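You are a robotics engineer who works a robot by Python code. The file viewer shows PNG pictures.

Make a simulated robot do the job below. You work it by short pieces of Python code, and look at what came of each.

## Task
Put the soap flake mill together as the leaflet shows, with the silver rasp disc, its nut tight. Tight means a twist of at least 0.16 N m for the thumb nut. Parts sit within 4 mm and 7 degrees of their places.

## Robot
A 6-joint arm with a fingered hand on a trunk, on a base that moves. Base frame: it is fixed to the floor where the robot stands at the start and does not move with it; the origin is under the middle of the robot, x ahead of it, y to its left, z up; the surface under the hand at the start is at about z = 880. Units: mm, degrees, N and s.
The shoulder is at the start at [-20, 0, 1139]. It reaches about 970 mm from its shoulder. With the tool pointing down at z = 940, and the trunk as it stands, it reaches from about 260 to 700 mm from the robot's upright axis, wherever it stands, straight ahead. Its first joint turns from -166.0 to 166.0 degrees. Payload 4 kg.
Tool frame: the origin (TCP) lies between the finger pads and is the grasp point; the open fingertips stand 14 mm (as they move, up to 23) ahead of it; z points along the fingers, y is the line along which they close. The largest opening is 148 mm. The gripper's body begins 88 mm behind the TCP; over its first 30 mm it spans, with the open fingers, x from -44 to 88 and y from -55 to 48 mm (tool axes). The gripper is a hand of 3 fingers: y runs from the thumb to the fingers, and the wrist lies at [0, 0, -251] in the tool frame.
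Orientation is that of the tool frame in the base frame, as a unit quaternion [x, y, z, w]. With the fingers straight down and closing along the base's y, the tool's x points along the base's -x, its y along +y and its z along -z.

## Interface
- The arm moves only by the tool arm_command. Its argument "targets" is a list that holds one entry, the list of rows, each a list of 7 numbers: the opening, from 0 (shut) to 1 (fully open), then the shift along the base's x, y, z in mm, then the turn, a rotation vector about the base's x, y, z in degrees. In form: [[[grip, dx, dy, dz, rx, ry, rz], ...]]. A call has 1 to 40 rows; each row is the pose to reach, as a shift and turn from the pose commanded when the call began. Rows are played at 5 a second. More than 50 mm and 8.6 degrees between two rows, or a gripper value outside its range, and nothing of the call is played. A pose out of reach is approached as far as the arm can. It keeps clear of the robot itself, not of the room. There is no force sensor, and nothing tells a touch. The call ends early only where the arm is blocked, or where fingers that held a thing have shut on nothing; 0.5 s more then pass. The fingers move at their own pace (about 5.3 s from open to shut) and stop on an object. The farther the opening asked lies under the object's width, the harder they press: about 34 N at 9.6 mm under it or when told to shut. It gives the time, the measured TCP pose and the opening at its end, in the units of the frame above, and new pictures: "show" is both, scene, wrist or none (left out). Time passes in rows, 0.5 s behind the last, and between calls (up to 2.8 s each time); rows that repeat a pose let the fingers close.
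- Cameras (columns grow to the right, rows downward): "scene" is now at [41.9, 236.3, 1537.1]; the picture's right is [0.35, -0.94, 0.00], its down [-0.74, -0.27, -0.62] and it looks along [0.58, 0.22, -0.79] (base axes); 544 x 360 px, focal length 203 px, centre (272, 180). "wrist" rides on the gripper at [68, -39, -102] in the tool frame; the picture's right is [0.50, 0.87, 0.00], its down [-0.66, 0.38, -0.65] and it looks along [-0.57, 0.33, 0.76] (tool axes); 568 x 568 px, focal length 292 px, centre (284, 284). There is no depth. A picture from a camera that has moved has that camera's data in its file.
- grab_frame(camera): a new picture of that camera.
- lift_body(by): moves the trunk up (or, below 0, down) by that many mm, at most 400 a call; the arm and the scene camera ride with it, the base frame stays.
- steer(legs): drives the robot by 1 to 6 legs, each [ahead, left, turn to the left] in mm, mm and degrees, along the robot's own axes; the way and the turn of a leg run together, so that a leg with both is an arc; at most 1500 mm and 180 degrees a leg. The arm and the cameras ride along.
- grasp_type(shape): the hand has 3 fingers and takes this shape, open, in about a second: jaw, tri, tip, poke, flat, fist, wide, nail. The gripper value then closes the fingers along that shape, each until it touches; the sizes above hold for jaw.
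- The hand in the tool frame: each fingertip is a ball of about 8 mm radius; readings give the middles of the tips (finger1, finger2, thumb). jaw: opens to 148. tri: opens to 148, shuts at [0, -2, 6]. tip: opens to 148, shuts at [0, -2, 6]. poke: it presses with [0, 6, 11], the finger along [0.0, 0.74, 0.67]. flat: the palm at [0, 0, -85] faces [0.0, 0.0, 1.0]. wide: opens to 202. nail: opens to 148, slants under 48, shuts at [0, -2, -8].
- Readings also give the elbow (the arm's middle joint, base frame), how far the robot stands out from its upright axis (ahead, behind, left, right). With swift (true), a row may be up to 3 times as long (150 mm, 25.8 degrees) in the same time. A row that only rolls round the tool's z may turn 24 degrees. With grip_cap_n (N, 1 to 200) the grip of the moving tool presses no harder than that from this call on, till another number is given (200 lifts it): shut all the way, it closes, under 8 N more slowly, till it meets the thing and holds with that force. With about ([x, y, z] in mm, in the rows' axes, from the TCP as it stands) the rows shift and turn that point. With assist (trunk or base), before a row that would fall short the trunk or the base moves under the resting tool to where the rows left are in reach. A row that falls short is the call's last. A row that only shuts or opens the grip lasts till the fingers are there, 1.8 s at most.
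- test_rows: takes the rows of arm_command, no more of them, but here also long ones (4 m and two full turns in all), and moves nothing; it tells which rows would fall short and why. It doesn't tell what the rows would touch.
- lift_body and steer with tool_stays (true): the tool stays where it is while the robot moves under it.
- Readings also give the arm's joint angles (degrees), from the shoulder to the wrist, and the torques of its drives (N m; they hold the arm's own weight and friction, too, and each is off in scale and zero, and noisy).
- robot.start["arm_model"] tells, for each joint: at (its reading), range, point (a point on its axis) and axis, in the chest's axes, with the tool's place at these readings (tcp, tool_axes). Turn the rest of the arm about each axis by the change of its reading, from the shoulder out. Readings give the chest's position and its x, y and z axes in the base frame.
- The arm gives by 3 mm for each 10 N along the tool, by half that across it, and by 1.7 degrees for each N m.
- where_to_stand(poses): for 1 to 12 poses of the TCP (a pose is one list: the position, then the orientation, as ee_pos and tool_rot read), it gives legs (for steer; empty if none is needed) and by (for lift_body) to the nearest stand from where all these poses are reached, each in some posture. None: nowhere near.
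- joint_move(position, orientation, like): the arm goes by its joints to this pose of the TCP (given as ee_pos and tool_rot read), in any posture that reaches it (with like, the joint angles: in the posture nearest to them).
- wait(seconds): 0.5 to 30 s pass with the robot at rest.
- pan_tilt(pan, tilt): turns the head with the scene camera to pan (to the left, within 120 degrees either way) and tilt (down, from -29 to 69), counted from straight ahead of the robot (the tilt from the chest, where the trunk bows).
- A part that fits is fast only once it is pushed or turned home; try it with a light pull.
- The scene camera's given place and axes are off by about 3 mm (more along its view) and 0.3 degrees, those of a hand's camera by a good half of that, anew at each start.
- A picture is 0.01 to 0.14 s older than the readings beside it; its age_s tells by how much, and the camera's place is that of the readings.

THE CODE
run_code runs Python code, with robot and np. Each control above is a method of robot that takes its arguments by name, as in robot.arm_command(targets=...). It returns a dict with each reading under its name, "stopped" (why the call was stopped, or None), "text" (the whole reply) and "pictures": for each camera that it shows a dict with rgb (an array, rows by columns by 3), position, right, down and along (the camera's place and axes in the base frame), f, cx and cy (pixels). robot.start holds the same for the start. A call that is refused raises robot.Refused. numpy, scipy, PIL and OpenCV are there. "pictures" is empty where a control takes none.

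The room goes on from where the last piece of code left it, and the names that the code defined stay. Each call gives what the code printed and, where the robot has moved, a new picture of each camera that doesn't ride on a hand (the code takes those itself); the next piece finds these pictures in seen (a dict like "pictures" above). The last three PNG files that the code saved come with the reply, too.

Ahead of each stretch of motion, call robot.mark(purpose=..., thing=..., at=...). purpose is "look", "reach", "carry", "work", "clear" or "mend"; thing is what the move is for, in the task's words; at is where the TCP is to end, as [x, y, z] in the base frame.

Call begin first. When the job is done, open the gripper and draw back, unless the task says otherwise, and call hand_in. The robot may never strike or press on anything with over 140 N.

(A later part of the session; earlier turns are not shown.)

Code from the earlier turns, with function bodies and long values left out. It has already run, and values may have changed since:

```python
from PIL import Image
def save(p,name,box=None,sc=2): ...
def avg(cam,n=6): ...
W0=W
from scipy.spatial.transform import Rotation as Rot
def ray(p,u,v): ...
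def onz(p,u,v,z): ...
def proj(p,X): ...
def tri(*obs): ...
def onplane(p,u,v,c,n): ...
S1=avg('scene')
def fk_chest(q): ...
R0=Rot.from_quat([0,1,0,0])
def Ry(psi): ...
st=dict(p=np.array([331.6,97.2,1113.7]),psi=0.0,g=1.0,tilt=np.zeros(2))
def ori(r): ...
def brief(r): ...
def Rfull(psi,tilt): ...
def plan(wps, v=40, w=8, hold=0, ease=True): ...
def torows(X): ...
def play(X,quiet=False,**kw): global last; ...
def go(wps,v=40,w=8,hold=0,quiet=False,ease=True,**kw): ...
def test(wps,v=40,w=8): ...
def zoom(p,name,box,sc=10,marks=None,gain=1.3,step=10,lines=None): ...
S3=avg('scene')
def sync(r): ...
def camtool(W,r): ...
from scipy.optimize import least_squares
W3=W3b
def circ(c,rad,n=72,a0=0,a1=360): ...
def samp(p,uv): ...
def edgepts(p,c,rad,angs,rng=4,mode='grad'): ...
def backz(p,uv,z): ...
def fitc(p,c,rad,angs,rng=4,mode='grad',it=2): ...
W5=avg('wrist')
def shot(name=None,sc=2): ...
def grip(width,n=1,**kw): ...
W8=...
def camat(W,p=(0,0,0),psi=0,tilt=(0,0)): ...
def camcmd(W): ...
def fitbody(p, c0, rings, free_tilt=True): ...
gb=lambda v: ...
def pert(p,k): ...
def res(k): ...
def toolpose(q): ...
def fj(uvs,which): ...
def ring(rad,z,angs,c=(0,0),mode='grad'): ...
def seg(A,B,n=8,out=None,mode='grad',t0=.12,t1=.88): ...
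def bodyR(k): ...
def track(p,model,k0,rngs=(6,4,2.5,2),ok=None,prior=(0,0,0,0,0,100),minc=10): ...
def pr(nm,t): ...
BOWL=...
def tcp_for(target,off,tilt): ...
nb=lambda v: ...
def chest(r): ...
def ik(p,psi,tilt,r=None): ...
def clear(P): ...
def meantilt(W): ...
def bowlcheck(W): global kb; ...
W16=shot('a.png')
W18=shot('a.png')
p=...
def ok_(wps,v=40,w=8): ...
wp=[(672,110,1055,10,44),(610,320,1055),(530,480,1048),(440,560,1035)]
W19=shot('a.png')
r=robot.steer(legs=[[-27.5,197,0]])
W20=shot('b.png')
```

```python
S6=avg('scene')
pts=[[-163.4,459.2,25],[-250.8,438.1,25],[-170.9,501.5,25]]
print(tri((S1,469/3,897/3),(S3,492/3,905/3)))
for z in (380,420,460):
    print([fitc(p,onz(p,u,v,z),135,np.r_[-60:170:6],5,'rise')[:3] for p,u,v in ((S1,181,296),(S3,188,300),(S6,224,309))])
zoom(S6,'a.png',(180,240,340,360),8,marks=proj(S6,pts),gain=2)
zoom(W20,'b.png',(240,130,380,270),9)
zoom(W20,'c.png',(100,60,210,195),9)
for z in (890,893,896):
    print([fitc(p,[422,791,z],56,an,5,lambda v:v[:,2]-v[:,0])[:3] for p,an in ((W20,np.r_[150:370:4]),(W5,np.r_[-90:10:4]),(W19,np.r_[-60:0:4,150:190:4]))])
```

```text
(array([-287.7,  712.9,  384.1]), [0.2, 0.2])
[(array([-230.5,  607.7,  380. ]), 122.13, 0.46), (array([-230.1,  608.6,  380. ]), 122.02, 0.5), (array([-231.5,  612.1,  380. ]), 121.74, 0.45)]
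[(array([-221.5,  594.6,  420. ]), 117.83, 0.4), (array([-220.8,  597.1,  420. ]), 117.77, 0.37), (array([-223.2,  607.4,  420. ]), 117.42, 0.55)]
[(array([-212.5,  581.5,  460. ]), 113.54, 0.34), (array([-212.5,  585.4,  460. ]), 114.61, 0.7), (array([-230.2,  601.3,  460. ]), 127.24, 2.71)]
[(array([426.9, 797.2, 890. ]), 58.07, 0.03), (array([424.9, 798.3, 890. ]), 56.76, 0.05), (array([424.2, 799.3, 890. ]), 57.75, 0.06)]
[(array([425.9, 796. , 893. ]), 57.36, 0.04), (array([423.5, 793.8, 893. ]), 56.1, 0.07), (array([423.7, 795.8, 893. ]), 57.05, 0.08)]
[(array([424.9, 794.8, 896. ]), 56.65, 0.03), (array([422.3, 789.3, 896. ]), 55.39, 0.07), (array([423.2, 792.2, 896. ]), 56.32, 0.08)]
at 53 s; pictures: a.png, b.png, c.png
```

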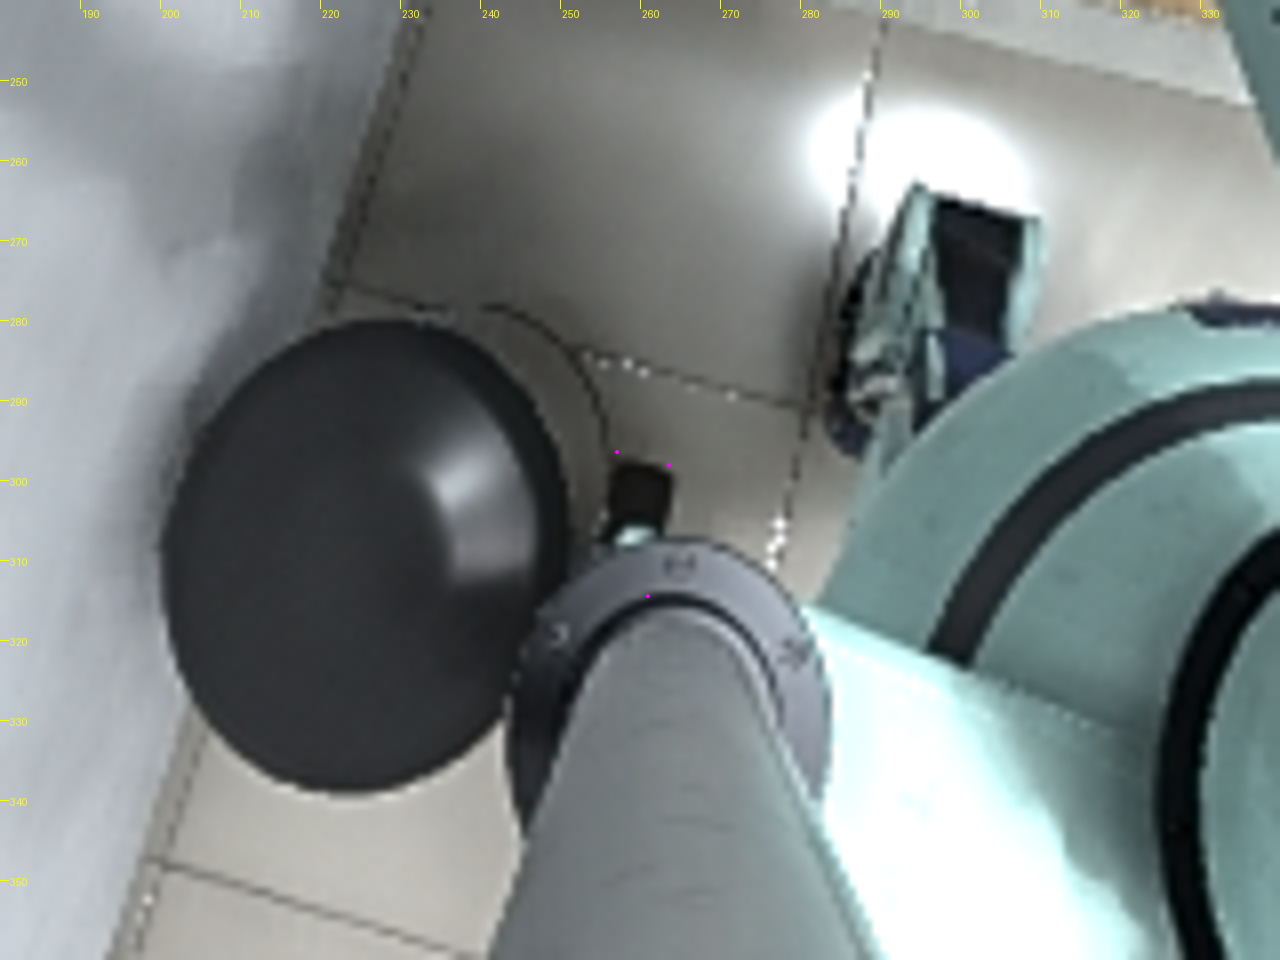

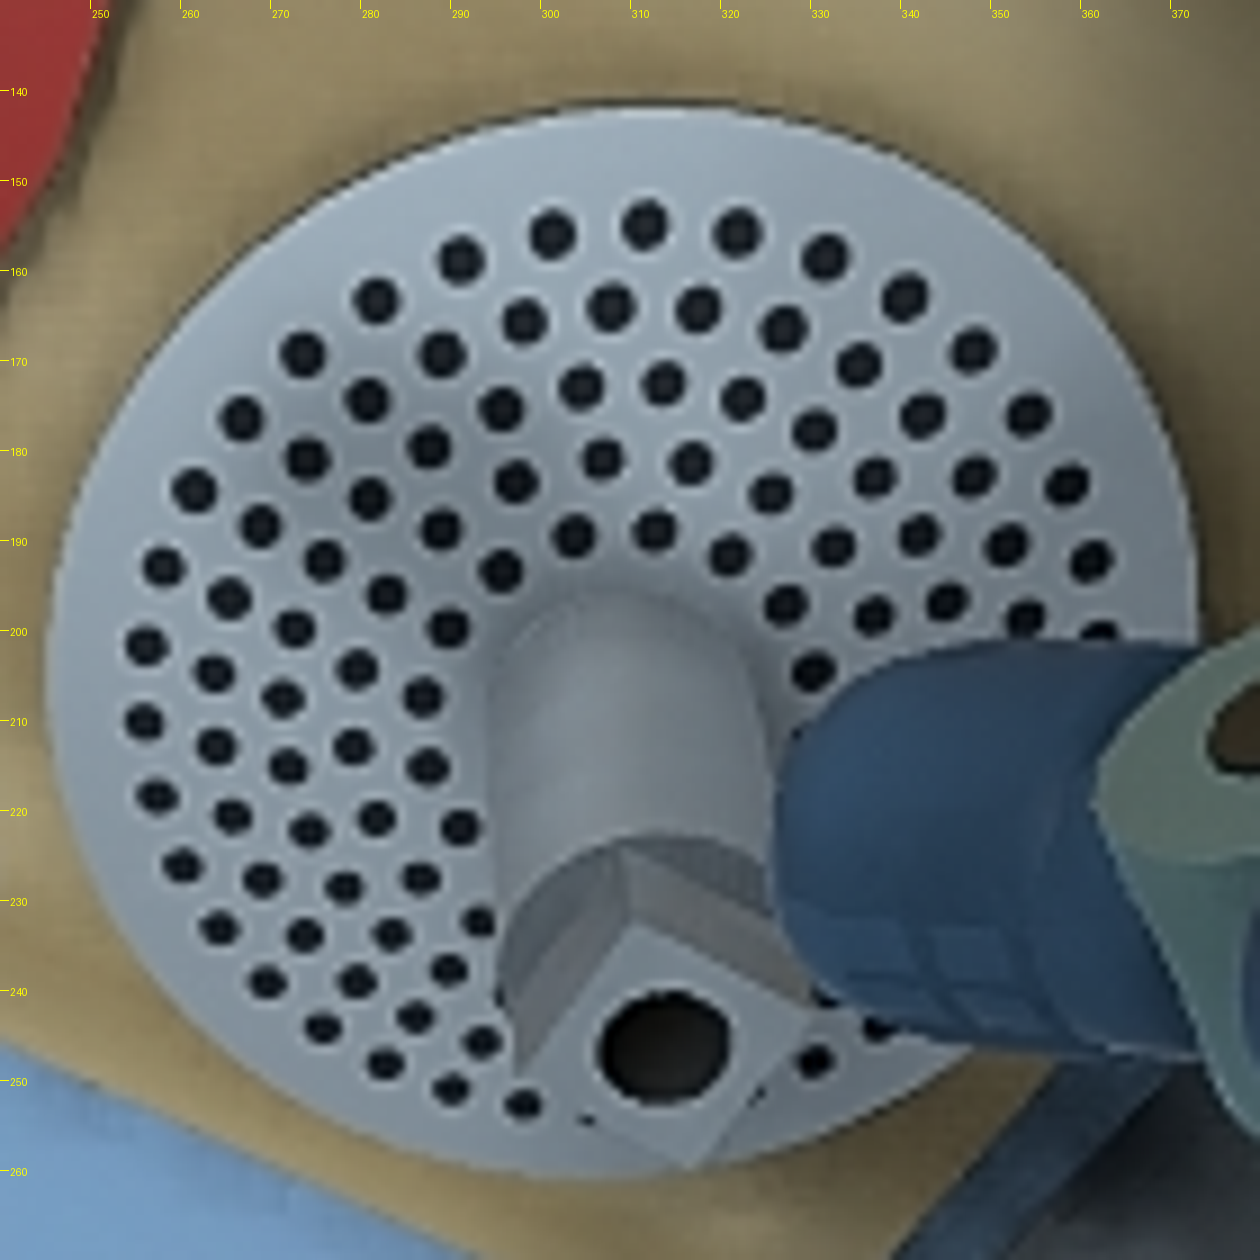

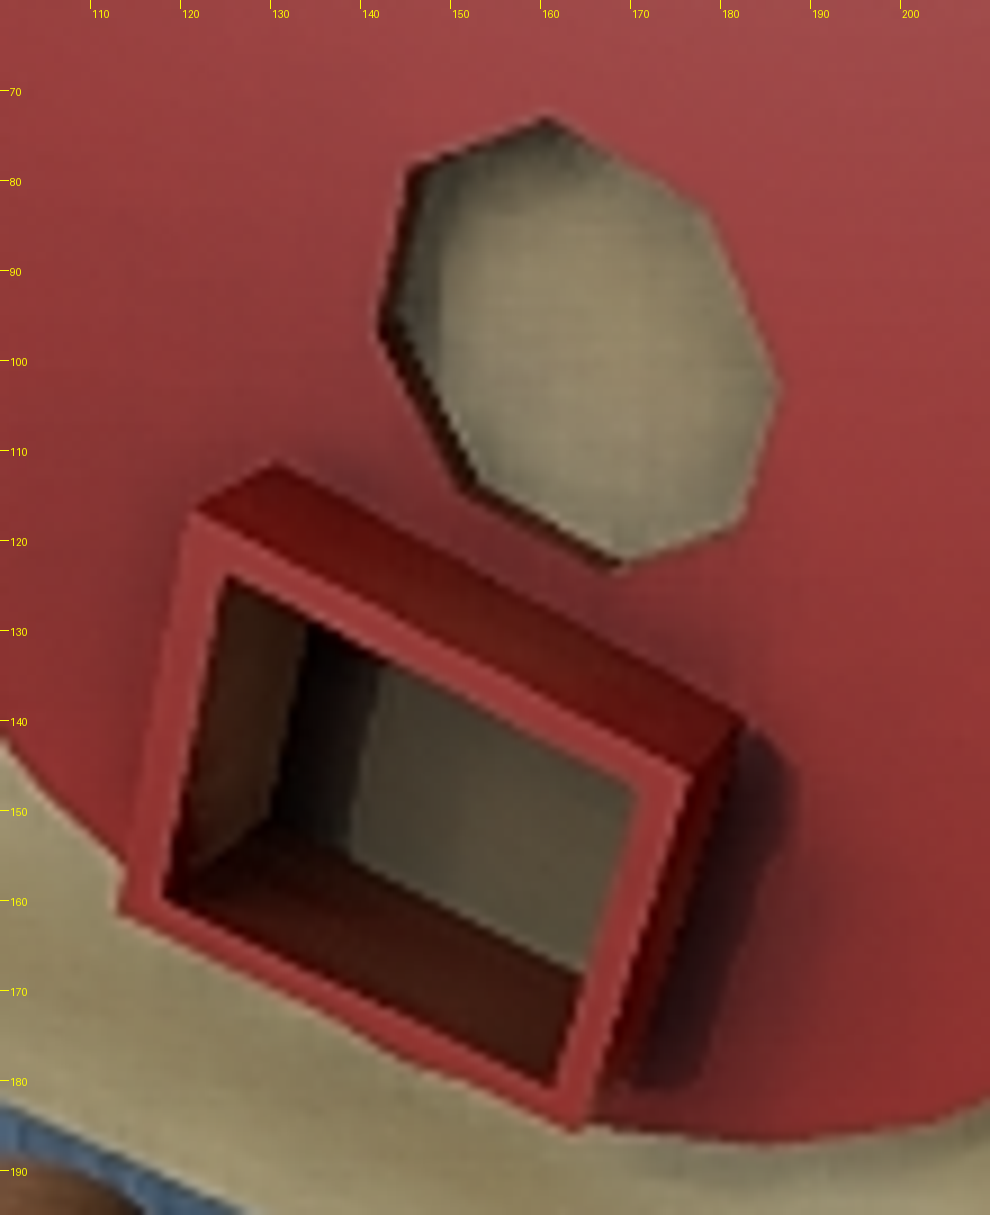

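```python
def zat(p,u,v,xy,rad=0):
    o,d=ray(p,u,v);f=least_squares(lambda t:[np.linalg.norm((o+d*t[0])[:2]-xy)-rad] if rad else (o+d*t[0])[:2]-xy,[50.]);return o+d*f.x[0]
DC=np.array([425.9,796.0])
top=zat(W20,313.8,246.4,DC);print('hub top',top)
sq=backz(W20,[(310.3,232.4),(331,242.5),(316.5,260),(297.2,249.5)],top[2]);d=np.roll(sq,-1,0)-sq
print(np.linalg.norm(d,axis=1),np.degrees(np.arctan2(d[:,1],d[:,0]))%90)
print('hub r',np.linalg.norm(onz(W20,308.5,195.3,893)[:2]-DC),'shoulder',zat(W20,312,222.7,DC,13),'hole',fitc(W20,top,5.5,np.r_[0:360:10],3,'rise')[:3])
red=lambda v:v[:,0]-v[:,1]
for z in (891,894,897):
    print([fitc(p,[425,658,z],63,an,5,red)[:3] for p,an in ((W20,np.r_[40:160:4,230:330:4]),(W5,np.r_[50:170:4,205:225:4,280:330:4]),(W19,np.r_[130:170:4,205:330:4]))])
oc=backz(W20,[(160.7,72.8),(178,83),(186.7,103),(182.5,117.7),(168.7,123.7),(151,114.8),(141.7,97),(145.2,78.3)],894);print('oct',oc.mean(0),np.linalg.norm(oc-oc.mean(0),axis=1))
ft=backz(W20,[(130.5,111),(182.8,140)],894);print('chute foot',ft)
print(zat(W20,121.3,116.7,ft[0,:2]),zat(W20,177,146.3,ft[1,:2]))
for uvs in ([(121.3,116.7),(177,146.3),(164.5,186.2),(112.7,161.3)],[(125,123.7),(170.7,148),(161.7,180.8),(117.8,160)]):
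    q=backz(W20,uvs,912);d=np.roll(q,-1,0)-q;print(q.mean(0),np.linalg.norm(d,axis=1),np.degrees(np.arctan2(d[:,1],d[:,0]))%90)
print('ear',onz(W19,443.5,142,894),onz(W5,432,238.5,894))
# rectified leaflet top view
lc=np.array([[379.2,-120.2,880],[296.6,296.2,882],[438,322.3,1148],[518.6,-88,1146]])
def rect(p,x0,x1,y0,y1,sc=10):
    ex=lc[0]-lc[1];ex/=np.linalg.norm(ex);ey=lc[2]-lc[1];ey-=ex*(ex@ey);ey/=np.linalg.norm(ey)
    xs,ys=np.meshgrid(np.arange(x0,x1,1/sc),np.arange(y1,y0,-1/sc));X=lc[1]+xs[...,None]*ex+ys[...,None]*ey
    return Image.fromarray(np.clip(samp(p,proj(p,X))*1.6,0,255).astype(np.uint8))
rect(W0,40,380,0,180,4.5).save('a.png')
```

```text
hub top [426.  796.  952.4]
[18.1 18.7 18.2 17.4] [11.5  9.2  7.3  8.7]
hub r 13.721260487961029 shoulder [416.8 786.7 939.9] hole (array([426. , 796.1, 952.4]), 5.57, 0.07)
[(array([430.7, 658.5, 891. ]), 64.57, 0.13), (array([428.1, 662.8, 891. ]), 64.3, 0.16), (array([427.4, 661.9, 891. ]), 64.21, 0.18)]
[(array([429.7, 659. , 894. ]), 63.77, 0.14), (array([426.8, 660. , 894. ]), 63.42, 0.16), (array([426.9, 660. , 894. ]), 63.43, 0.18)]
[(array([428.6, 659.5, 897. ]), 63.0, 0.13), (array([425.5, 657.3, 897. ]), 62.56, 0.17), (array([426.3, 658.2, 897. ]), 62.64, 0.18)]
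oct [429.4 658.9 894. ] [15.4 15.3 15.4 15.4 15.5 15.7 15.8 15.8]
chute foot [[452.  643.2 894. ]
 [445.4 681.4 894. ]]
[452.2 643.6 910.6] [445.4 681.4 910.2]
[464.8 665.7 912. ] [38.3 34.1 38.5 34. ] [10.4 10.2 10.4  9.8]
[465.  665.6 912. ] [31.7 27.4 32.4 27.9] [10.1 11.4 11.1 10. ]
ear [351.9 647.1 894. ] [351.3 646.1 894. ]
at 53 s; pictures: a.png
```

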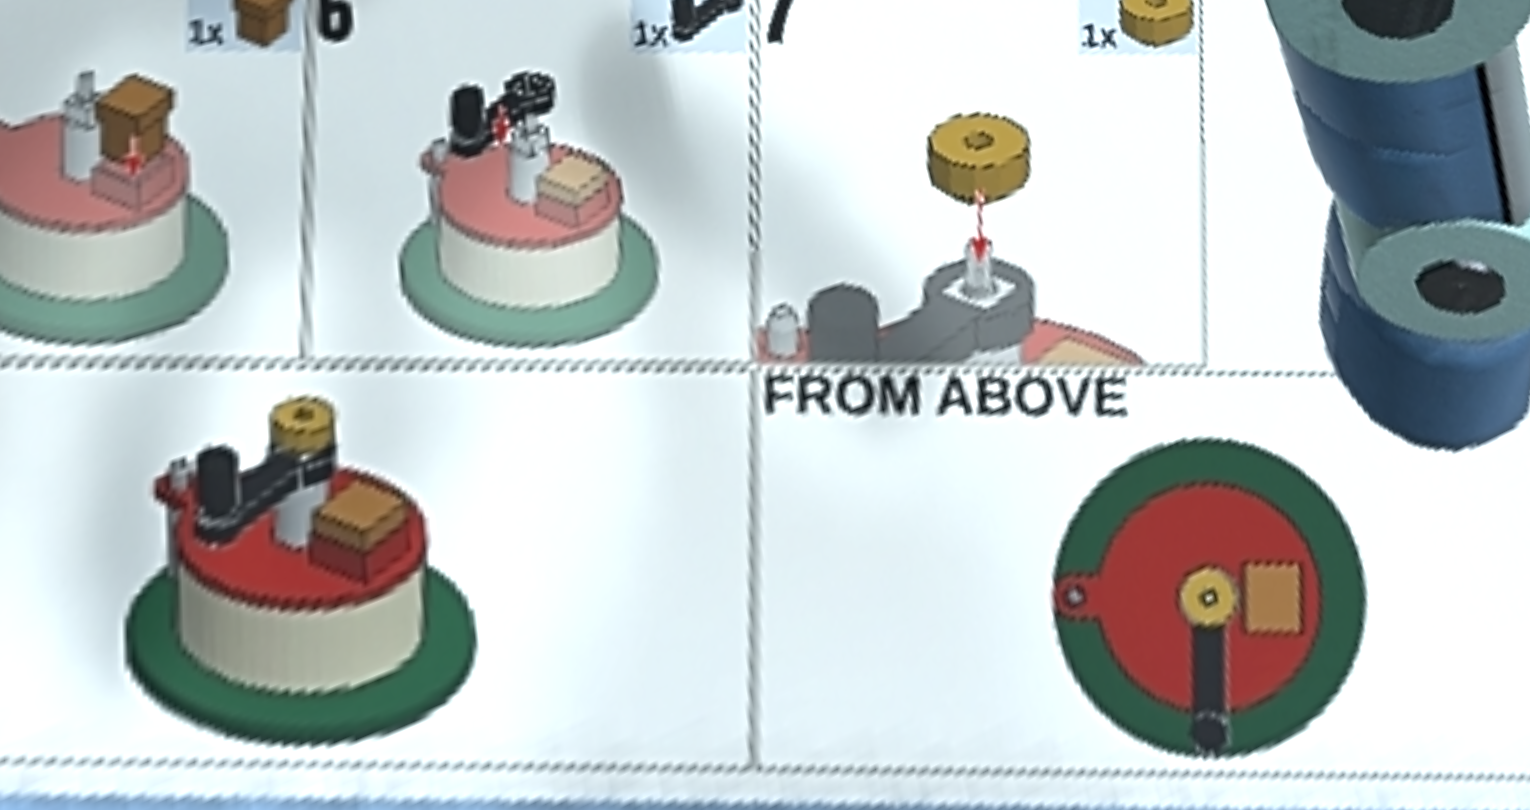

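```python
print(toolpose(W20),st)
wp=[(420,784,995,10,46,1.5,-1.3),(425.3,795.3,966,10,46,1.5,-1.3)]
ok_(wp+[(425.3,795.3,919)],v=25)
robot.mark(purpose='reach',thing='silver rasp disc',at=[425.3,795.3,919])
r=go(wp,v=25)
W21=shot('a.png')
bl=lambda v:v[:,2]-v[:,0]
def sqm(a,b,z,c=(0,0),n=8,mode='grad',sides=range(4)):
    P=[np.array([c[0]+sx*a/2,c[1]+sy*b/2,z]) for sx,sy in ((1,-1),(1,1),(-1,1),(-1,-1))]
    return sum([seg(P[i],P[(i+1)%4],n,mode=mode) for i in sides],[])
p=camcmd(W21)
DISC=ring(57.2,2.5,np.r_[135:290:3],mode='fall')+ring(5.55,62,np.r_[0:360:8],mode='rise')
t=track(p,DISC,[425.5,795.5,890.5,0,0,10],prior=(0,0,0,100,100,100),ok=lambda u,v:v<195 or 250<u<322);pr('disc',t);print(toolpose(W21))
zoom(W21,'a.png',(130,70,440,330),4,marks=t[3],step=50)
```

```text
(array([ 406.3,  750.9, 1034.5]), np.float64(10.04), [0.13, -0.02]) {'p': array([ 405.9,  750.6, 1034.4]), 'psi': 9.98416233218328, 'g': 0.2972972972972973, 'tilt': array([0.2, 0. ])}
t 54.6 pos [426.0, 793.9, 963.4] err [ 0.7 -1.4 -2.6] psi 10.1 tilt [1.5, -1.36] w 45.6 stopped None
  q [-48.8, 63.6, 0.0, 33.0, -5.3, 76.9, -47.9] tq [-2.93, -28.14, -0.49, -7.58, 0.01, -0.17, -0.1] 
  tips [[26.5, 15.1, 6.0], [-27.5, 14.6, 5.9], [-0.1, -30.2, 5.8]] chest [-60.0, 239.0, 1142.8] elbow [204.3, 517.1, 1242.6]
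disc [424.74, 798.8, 891.6, -0.0, -0.0, 10.0] 97 0.1
(array([424.6, 793.4, 963.8]), np.float64(10.0), [1.56, -1.31])
at 55 s; pictures: scene, a.png
```

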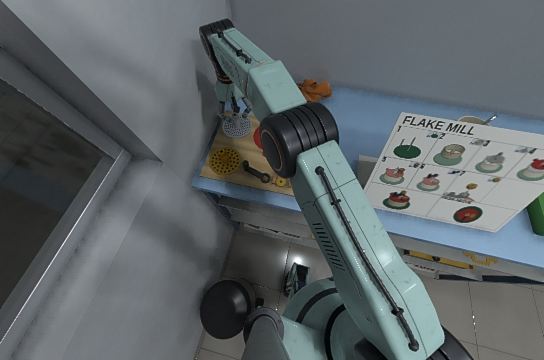

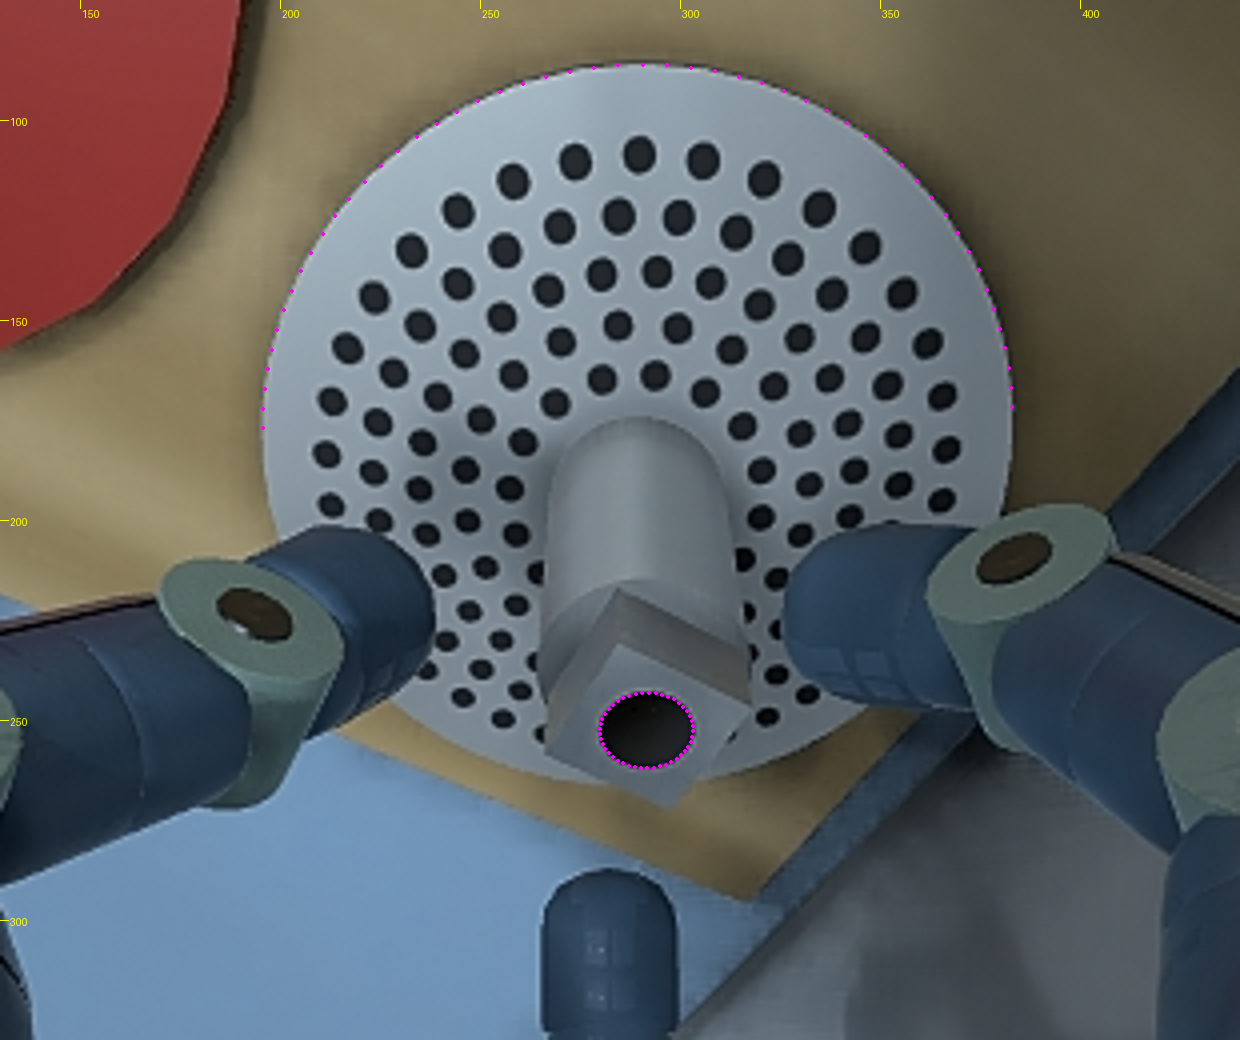

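```python
wp=[(426.2,796.8,920,10,38)];ok_(wp,v=15)
r=go(wp,v=15)
r=grip(0,2)
W22=shot()
okd=lambda u,v:v<200 or 250<u<322
t=track(camat(W22,psi=10),DISC,[-2,0.5,-28,-1.5,1.3,10],ok=okd);pr('disc',t)
if 19<r['grip_width']<30:
    robot.mark(purpose='carry',thing='silver rasp disc',at=[702,-3,961])
    wp=[(425,795,945),(412,765,1000),(408,735,1040)];ok_(wp,v=20)
    r=go(wp,v=20)
    W23=shot()
    t=track(camat(W23,psi=10),DISC,t[0],ok=okd);pr('disc',t);kd=t[0]
    zoom(W23,'a.png',(0,0,568,450),2.4,marks=t[3],step=50)
```

```text
t 55.9 pos [426.3, 796.4, 919.1] err [ 0.1 -0.4 -0.9] psi 10.1 tilt [1.5, -1.36] w 37.3 stopped None
  q [-48.6, 67.3, 0.0, 33.1, -5.3, 73.2, -47.8] tq [-2.55, -28.21, -0.57, -7.53, 0.03, -0.17, -0.11] 
  tips [[22.8, 13.6, 6.1], [-23.0, 13.1, 6.1], [0.1, -27.0, 6.4]] chest [-59.8, 238.4, 1143.1] elbow [206.9, 520.3, 1220.9]
t 57.5 pos [426.2, 796.3, 918.8] err [ 0.  -0.5 -1.2] psi 10.1 tilt [1.5, -1.36] w 22.7 stopped None
  q [-48.6, 67.3, 0.0, 33.1, -5.3, 73.1, -47.9] tq [-2.88, -29.12, -0.45, -8.2, 0.06, -0.16, -0.16] 
  tips [[18.1, 10.0, 5.2], [-15.1, 7.7, 4.8], [-0.2, -15.4, 4.8]] chest [-59.8, 238.4, 1143.1] elbow [205.1, 518.1, 1220.0]
disc [-2.11, -0.25, -27.01, -1.41, 0.25, 10.0] 93 0.1
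t 59.6 pos [409.9, 733.6, 1039.2] err [ 1.9 -1.4 -0.8] psi 10.1 tilt [1.62, -1.47] w 22.6 stopped None
  q [-47.1, 45.0, 0.0, 57.4, -5.2, 71.0, -49.1] tq [-2.61, -25.42, -0.54, -8.27, 0.11, -0.08, -0.16] 
  tips [[18.1, 10.0, 5.2], [-13.8, 9.1, 5.0], [-0.3, -14.1, 3.4]] chest [-59.8, 238.3, 1143.1] elbow [186.7, 461.3, 1351.9]
disc [-2.2, 0.27, -26.6, -2.38, -1.24, 10.0] 93 0.11
at 60 s; pictures: scene, a.png
```

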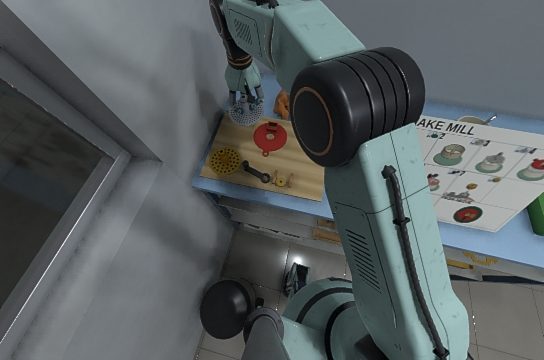

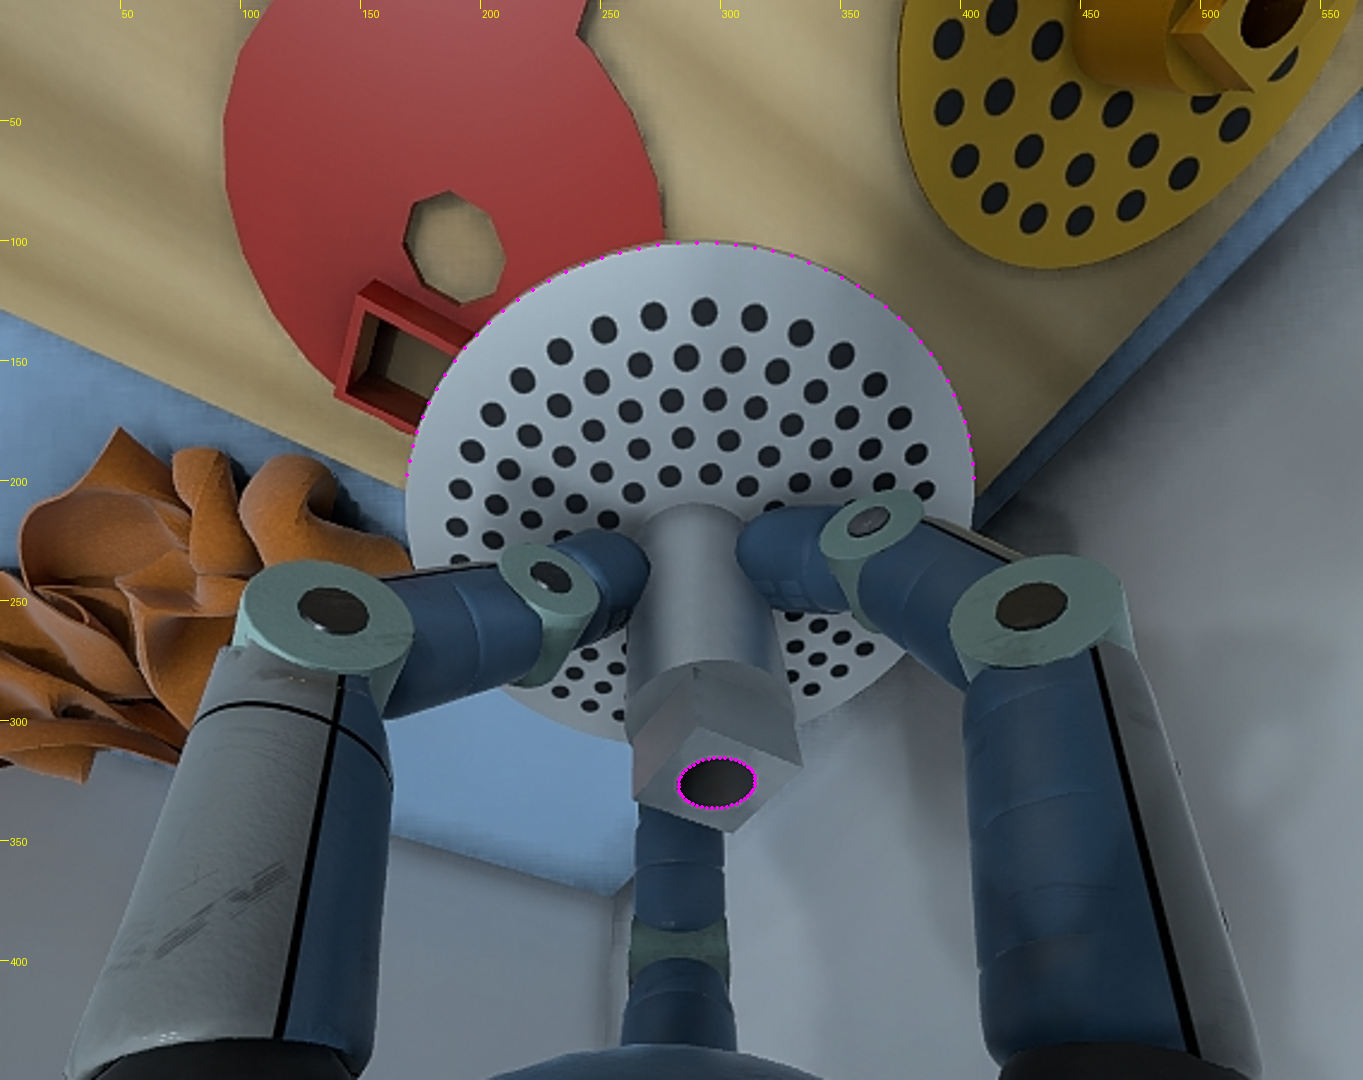

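```python
r=robot.steer(legs=[[29.5,-252,0]]);last=r;print(r['stopped'],r['robot x, y, heading']);sync(r);brief(r)
W24=shot()
DISC2=DISC+sqm(18,18,62,n=8)
t=track(camat(W24,psi=10),DISC2,kd,ok=lambda u,v:v<200 or (250<u<340 and v>290),prior=(0,)*6);pr('disc',t);kd=t[0]
zoom(W24,'a.png',(0,0,568,450),2.4,marks=t[3],step=50)
```

```text
None [29.1, -10.9, 2.5]
t 63.0 pos [448.9, 481.3, 1038.4] err [0. 0. 0.] psi 10.1 tilt [1.5, -1.36] w 22.6 stopped None
  q [-47.2, 45.0, 0.0, 57.3, -5.2, 71.1, -49.1] tq [-2.5, -25.98, -0.56, -8.36, 0.06, -0.13, -0.13] 
  tips [[18.0, 11.5, 4.4], [-13.8, 9.1, 5.0], [-0.3, -14.1, 3.4]] chest [-20.0, -14.0, 1143.1] elbow [226.6, 211.7, 1354.0]
disc [-2.21, 0.41, -26.88, -2.45, -1.01, 8.24] 118 0.11
at 63 s; pictures: scene, a.png
```

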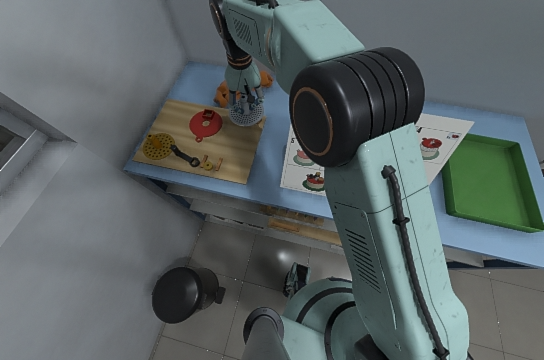

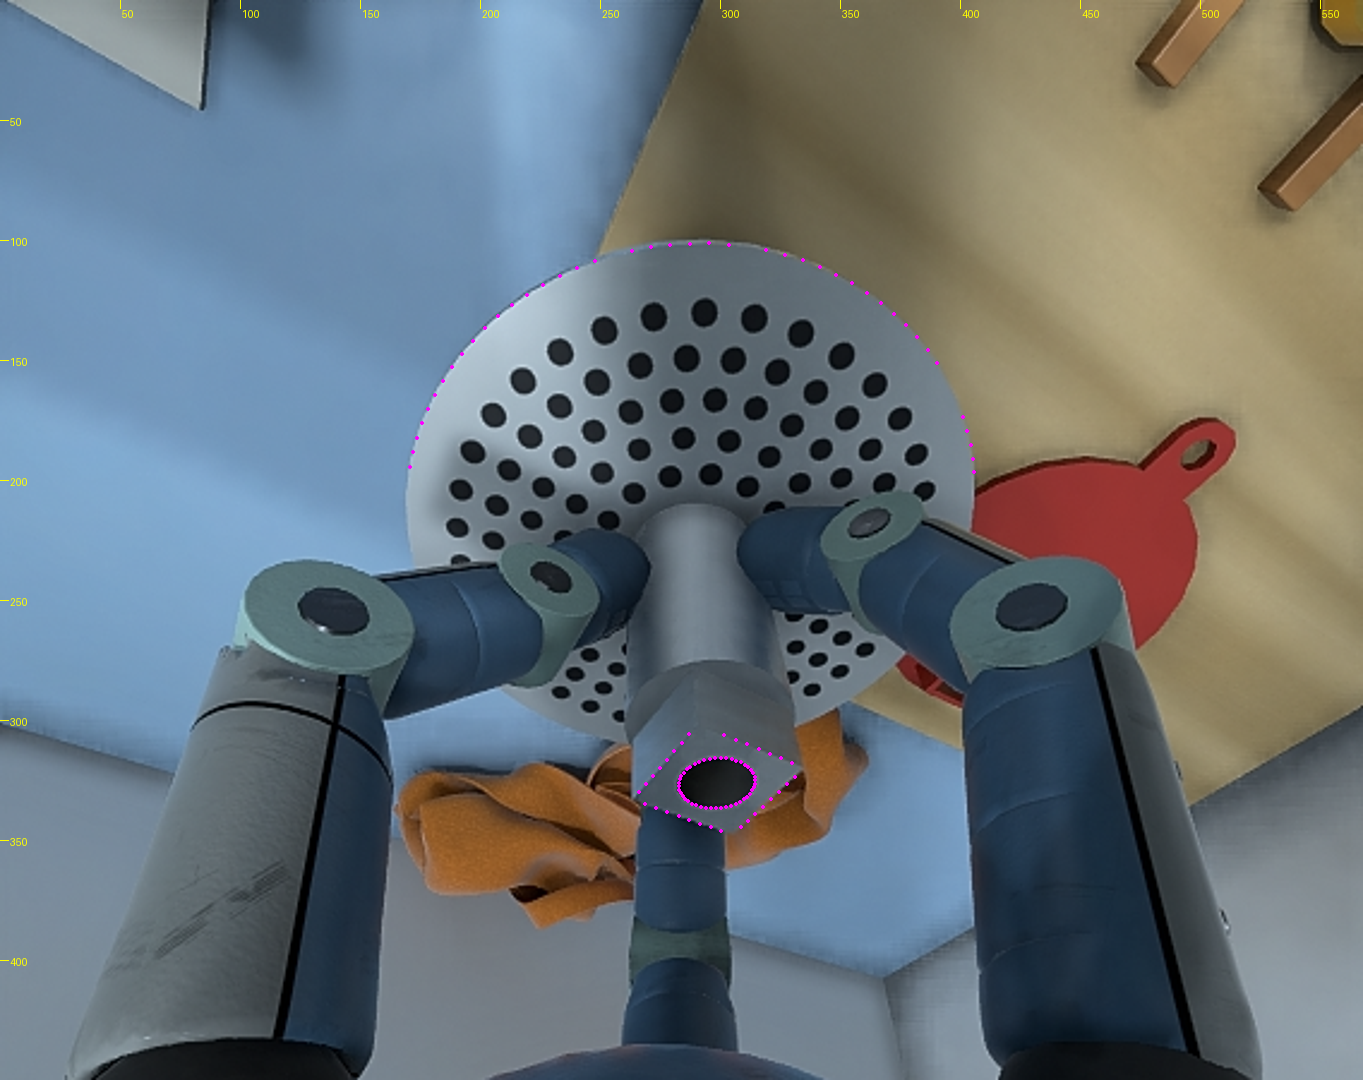

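```python
def split(R):
    n=R.apply([0,0,1]);ax=np.cross([0,0,1],n);s=np.linalg.norm(ax);rv=ax/s*np.arcsin(s) if s>1e-9 else ax
    return np.degrees(rv[:2]),np.degrees((Rot.from_rotvec(rv).inv()*R).as_rotvec()[2])
def Hrot(psi,tilt): return Rfull(psi,tilt)*R0.inv()
def xf(k,R,p=(0,0,0)):
    t,y=split(R*bodyR(k));return np.r_[R.apply(k[:3])+np.array(p),t,y]
def solve(k0,pos,yaw,near=None):
    H=Rot.from_euler('z',yaw,degrees=True)*bodyR(k0).inv();t,y=split(H);near=st['psi'] if near is None else near
    y=y+360*round((near-y)/360);return (*(np.array(pos,float)-H.apply(k0[:3])),y,None,*t)
def millfit(W,vmax=135,guess=(700.5,-2.5,892),ok=None,span=95):
    p=camat(W,W['cmd']['p'],W['cmd']['psi'],meantilt(W));a=210+float(W['cmd']['psi'])
    t=track(p,ring(87.15,0,np.r_[a-span:a+span:2.5],mode=nb),[*guess,0,0,0],prior=(0,0,0,100,100,100),ok=ok or (lambda u,v:v<vmax),rngs=(9,6,3,2))
    return p,t,t[0][:3]+[0.1,0.2,121.2]
for Wx,uv in ((W3,(277.7,221.2)),(W18,(284.4,236.4)),(W16,(292.7,295.6))):
    p,t,tip=millfit(Wx);print(tip,t[1:3],onz(p,*uv,tip[2]))
kd0=xf(kd,Hrot(-10,(0,0)))
T=solve(kd0,[700.5,-2.5,1021],17.3);print(np.array([x for x in T if x is not None]))
wp=[(540,440,1048,12),(630,290,1055,15,None,2,0.3),(686,85,1053,18.5,None,*T[5:]),T];ok_(wp,v=32)
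r=go(wp,v=32,hold=1)
def disccheck(W,name=None):
    global kd0
    t=track(camat(W),DISC+ring(13.2,2.5,np.r_[180:240:6]),kd0,ok=okd);kd0=t[0];pr('disc in hand',t)
    p,tb,tip=millfit(W);kw=xf(kd0,Hrot(st['psi'],meantilt(W)),st['p']);print('disc',kw,'tip',tip,tb[1:3],'d',tip-kw[:3],toolpose(W))
    if name: zoom(W,name,(0,0,568,450),2.4,marks=np.vstack([t[3],tb[3]]),step=50)
    return tip
W25=shot();tip=disccheck(W25,'a.png')
```

```text
[ 703.4   -4.3 1014.7] (63, 0.11) [ 703.9   -3.9 1014.7]
[ 700.    -1.1 1012.8] (63, 0.1) [ 700.3   -0.5 1012.8]
[ 700.2   -2.2 1012.8] (53, 0.18) [ 700.3   -1.9 1012.8]
[ 703.4   -3.6 1047.8   19.1    2.3    1.4]
t 67.5 pos [703.6, -4.2, 1047.2] err [ 0.2 -0.6 -0.6] psi 19.2 tilt [2.22, 1.31] w 21.8 stopped None
  q [2.7, 56.5, 0.0, 29.2, 2.6, 88.9, -109.4] tq [-0.49, -28.89, -0.38, -7.99, 0.05, -0.15, -0.09] 
  tips [[17.7, 9.9, 4.8], [-13.8, 9.1, 5.0], [-0.8, -15.1, 4.4]] chest [-20.0, -14.2, 1143.1] elbow [359.5, -12.3, 1273.7]
disc in hand [-2.26, 0.5, -26.88, -1.61, -0.71, -1.76] 99 0.2
disc [ 700.5   -2.8 1021.     1.     0.1   17.3] tip [ 701.1   -2.5 1013.8] (66, 0.19) d [ 0.7  0.3 -7.2] (array([ 702.9,   -3.3, 1047.4]), np.float64(19.21), [2.29, 1.36])
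at 68 s; pictures: scene, a.png
```

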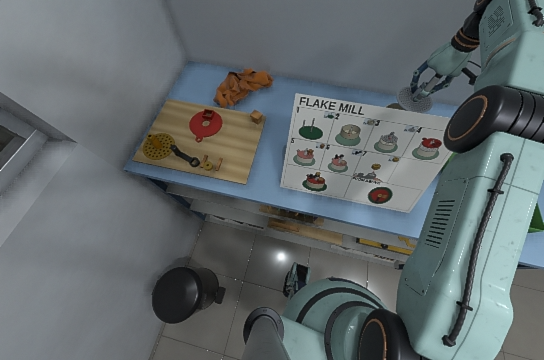

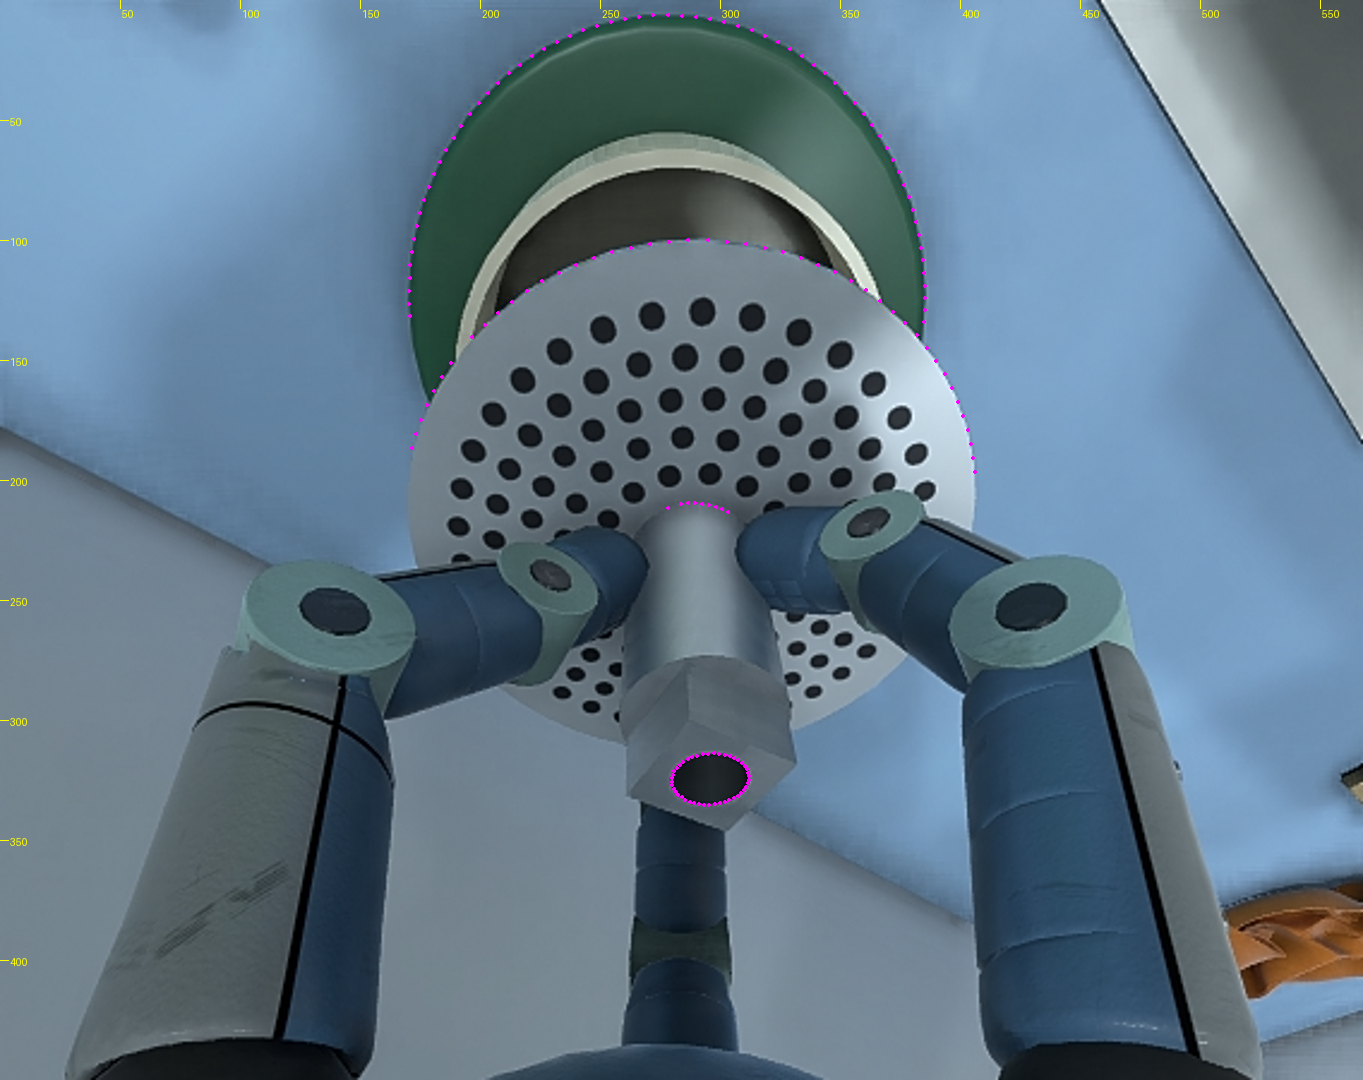

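```python
wp=[solve(kd0,[701.0,-2.2,1016],17.3),solve(kd0,[701.0,-2.2,1004],17.3)]
r=go(wp,v=4.5,ease=False)
W26=shot();tip=disccheck(W26)
```

```text
t 68.8 pos [704.5, -2.9, 1030.9] err [ 0.6 -0.4  0.1] psi 19.2 tilt [1.33, 1.04] w 22.5 stopped None
  q [2.2, 56.3, 0.0, 32.3, 1.7, 85.8, -109.0] tq [-0.36, -28.82, -0.54, -8.03, 0.11, -0.15, -0.12] 
  tips [[17.7, 9.9, 4.8], [-13.8, 9.1, 5.0], [-0.8, -15.1, 4.4]] chest [-20.0, -14.2, 1143.1] elbow [359.9, -12.8, 1273.2]
disc in hand [-2.29, 0.48, -26.73, -1.48, -0.6, -1.76] 99 0.2
disc [ 701.    -2.2 1004.1    0.2    0.1   17.3] tip [ 699.8   -3.4 1013.4] (59, 0.14) d [-1.2 -1.2  9.3] (array([ 704.8,   -2.6, 1031.8]), np.float64(19.16), [1.48, 1.15])
at 69 s; pictures: scene
```

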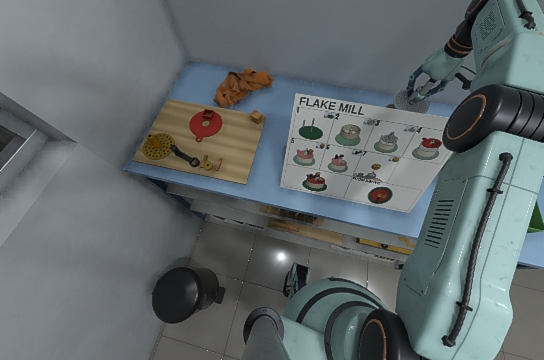

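```python
wp=[solve(kd0,[700.2,-3.0,997],17.3),solve(kd0,[700.0,-3.1,946],17.3)]
r=go(wp,v=8)
W27=shot();tip=disccheck(W27,'a.png')
```

```text
t 71.1 pos [703.6, -4.0, 972.5] err [ 0.8 -0.6 -0.2] psi 19.2 tilt [1.33, 1.04] w 22.4 stopped None
  q [2.3, 57.4, 0.0, 39.7, 1.8, 77.2, -109.4] tq [-0.34, -28.14, -0.57, -8.22, 0.09, -0.17, -0.13] 
  tips [[17.8, 10.7, 5.2], [-13.8, 9.1, 5.0], [-0.8, -15.1, 4.4]] chest [-20.0, -14.2, 1143.1] elbow [366.0, -14.0, 1267.6]
disc in hand [-2.16, 0.69, -26.92, -1.79, -0.62, -1.76] 91 0.27
disc [700.1  -2.8 945.8  -0.2  -0.1  17.3] tip [ 699.3   -2.7 1013.1] (46, 0.19) d [-0.8  0.1 67.3] (array([704.5,  -3.2, 974. ]), np.float64(19.12), [1.44, 1.05])
at 71 s; pictures: scene, a.png
```

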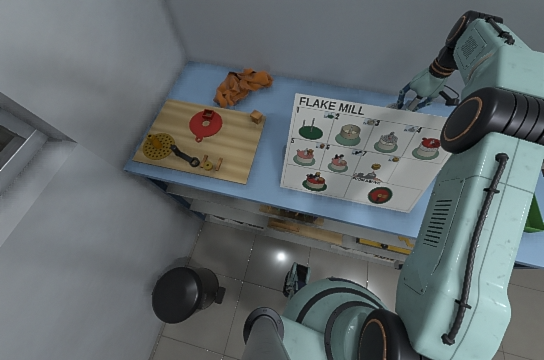

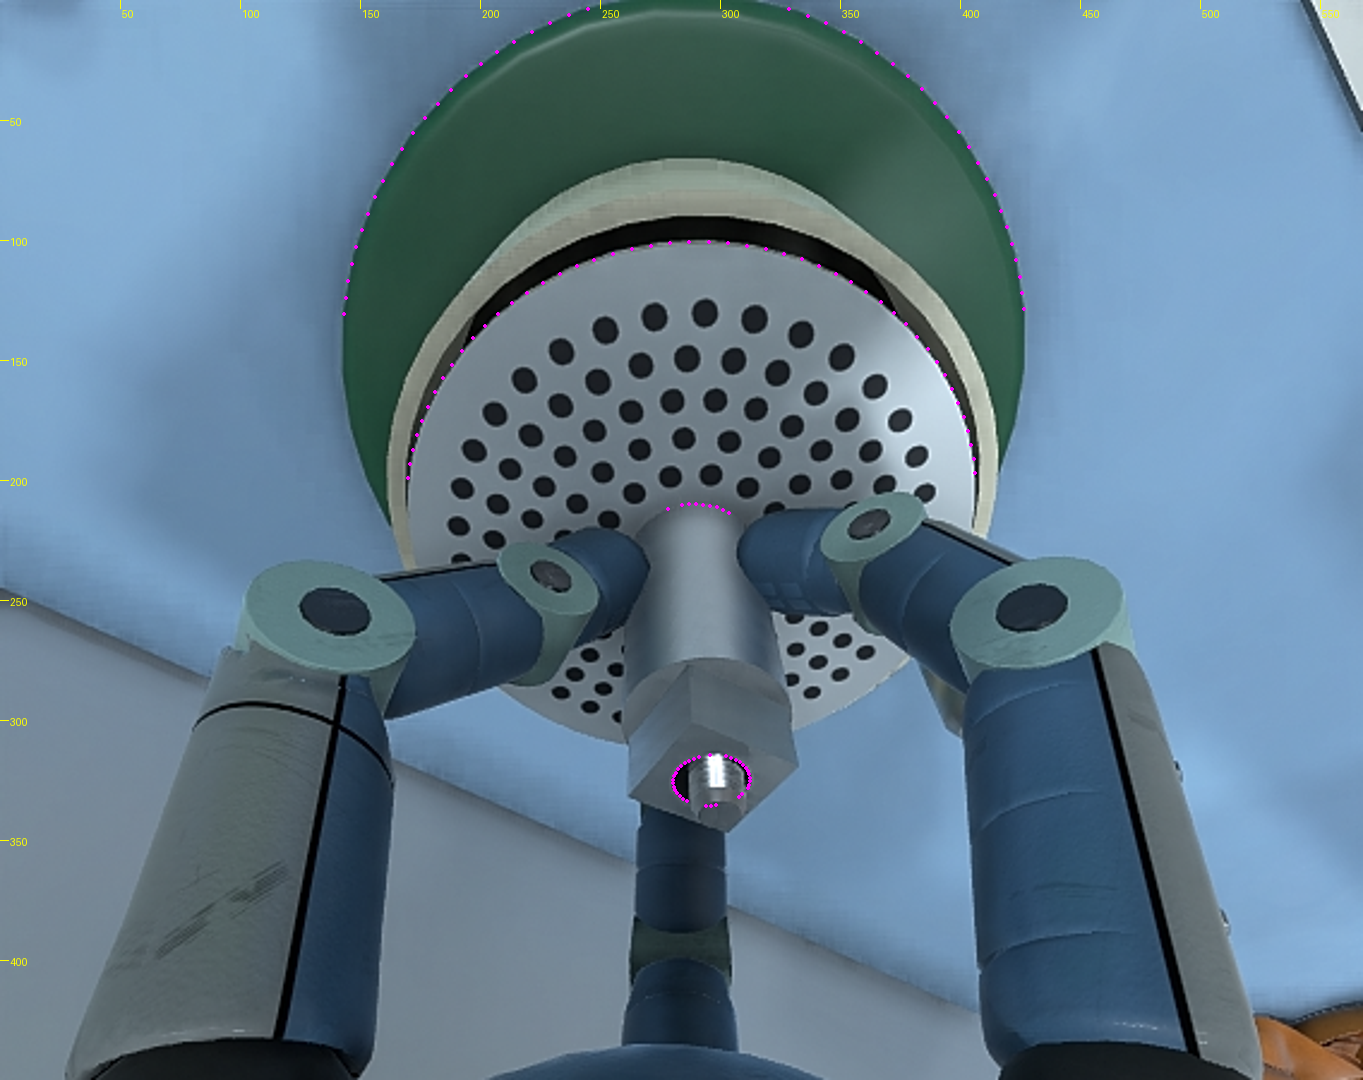

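```python
r=go([solve(kd0,[699.5,-2.8,933.5],17.3)],v=5,ease=False)
W28=shot();tip=disccheck(W28)
robot.mark(purpose='clear',thing='silver rasp disc',at=[698,-2,1042])
r=grip(46,1)
r=go([(702,-3,1000,19,52,0,0),(698,-2,1042,19,60)],v=25)
W29=shot();p,tb,tip=millfit(W29,vmax=195);print(tip,toolpose(W29))
t1=track(p,ring(59.2,46,np.r_[120:300:3],mode='rise')+ring(62.4,0,np.r_[180:241:3]),[700,-2.5,896,0,0,19],prior=(0,0,0,100,100,100),rngs=(3,2),ok=lambda u,v:v<195);pr('bowl',t1)
t2=track(p,ring(57.2,2.5,np.r_[120:300:3],mode='fall'),[700,-2.5,934,0,0,17],prior=(0,0,0,100,100,100),rngs=(3,2),ok=lambda u,v:v<195);pr('disc',t2)
zoom(W29,'a.png',(165,10,405,270),5,marks=np.vstack([t1[3],t2[3]]))
```

```text
t 72.2 pos [703.4, -3.6, 961.2] err [ 1.1 -0.2  0.8] psi 19.2 tilt [1.33, 1.04] w 22.5 stopped None
  q [2.4, 57.7, 0.0, 41.0, 1.8, 75.6, -109.5] tq [-0.38, -27.46, -0.32, -7.28, 0.1, -0.15, -0.12] 
  tips [[17.8, 10.7, 5.2], [-13.8, 9.1, 5.0], [-0.8, -15.1, 4.4]] chest [-20.1, -14.2, 1143.1] elbow [364.8, -10.8, 1266.3]
disc in hand [-2.09, 0.93, -26.9, -1.64, -0.61, -1.76] 93 0.26
disc [699.5  -2.6 933.5   0.1  -0.   17.3] tip [ 699.4   -2.3 1012.1] (44, 0.19) d [-0.1  0.2 78.6] (array([703.7,  -3. , 960.8]), np.float64(19.18), [1.45, 1.12])
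t 73.4 pos [702.0, -3.4, 960.2] err [-0.3  0.  -0.2] psi 19.2 tilt [1.33, 1.04] w 47.3 stopped None
  q [2.3, 57.7, 0.0, 41.1, 1.8, 75.6, -109.5] tq [-0.25, -27.69, -0.54, -7.77, 0.07, -0.11, -0.12] 
  tips [[26.9, 16.5, 6.3], [-25.9, 16.2, 4.8], [-0.5, -30.8, 6.2]] chest [-20.0, -14.2, 1143.1] elbow [364.8, -10.8, 1266.3]
t 74.6 pos [698.9, -1.7, 1042.7] err [0.9 0.3 0.7] psi 19.1 tilt [0.13, -0.09] w 60.8 stopped None
  q [1.7, 52.0, 0.0, 38.9, 0.3, 82.2, -108.4] tq [0.07, -26.16, -0.52, -8.0, 0.12, -0.03, -0.16] 
  tips [[33.1, 18.5, 5.3], [-31.7, 19.1, 6.1], [-0.4, -37.9, 6.2]] chest [-20.1, -14.2, 1143.1] elbow [348.3, -4.7, 1298.9]
[ 700.1   -3.2 1012.6] (array([ 697.5,   -2.6, 1042.2]), np.float64(19.16), [0.11, -0.22])
bowl [700.1, -3.43, 896.14, -0.0, 0.0, 19.0] 81 0.18
disc [700.31, -3.38, 933.04, -0.0, -0.0, 17.0] 60 0.11
at 75 s; pictures: scene, a.png
```

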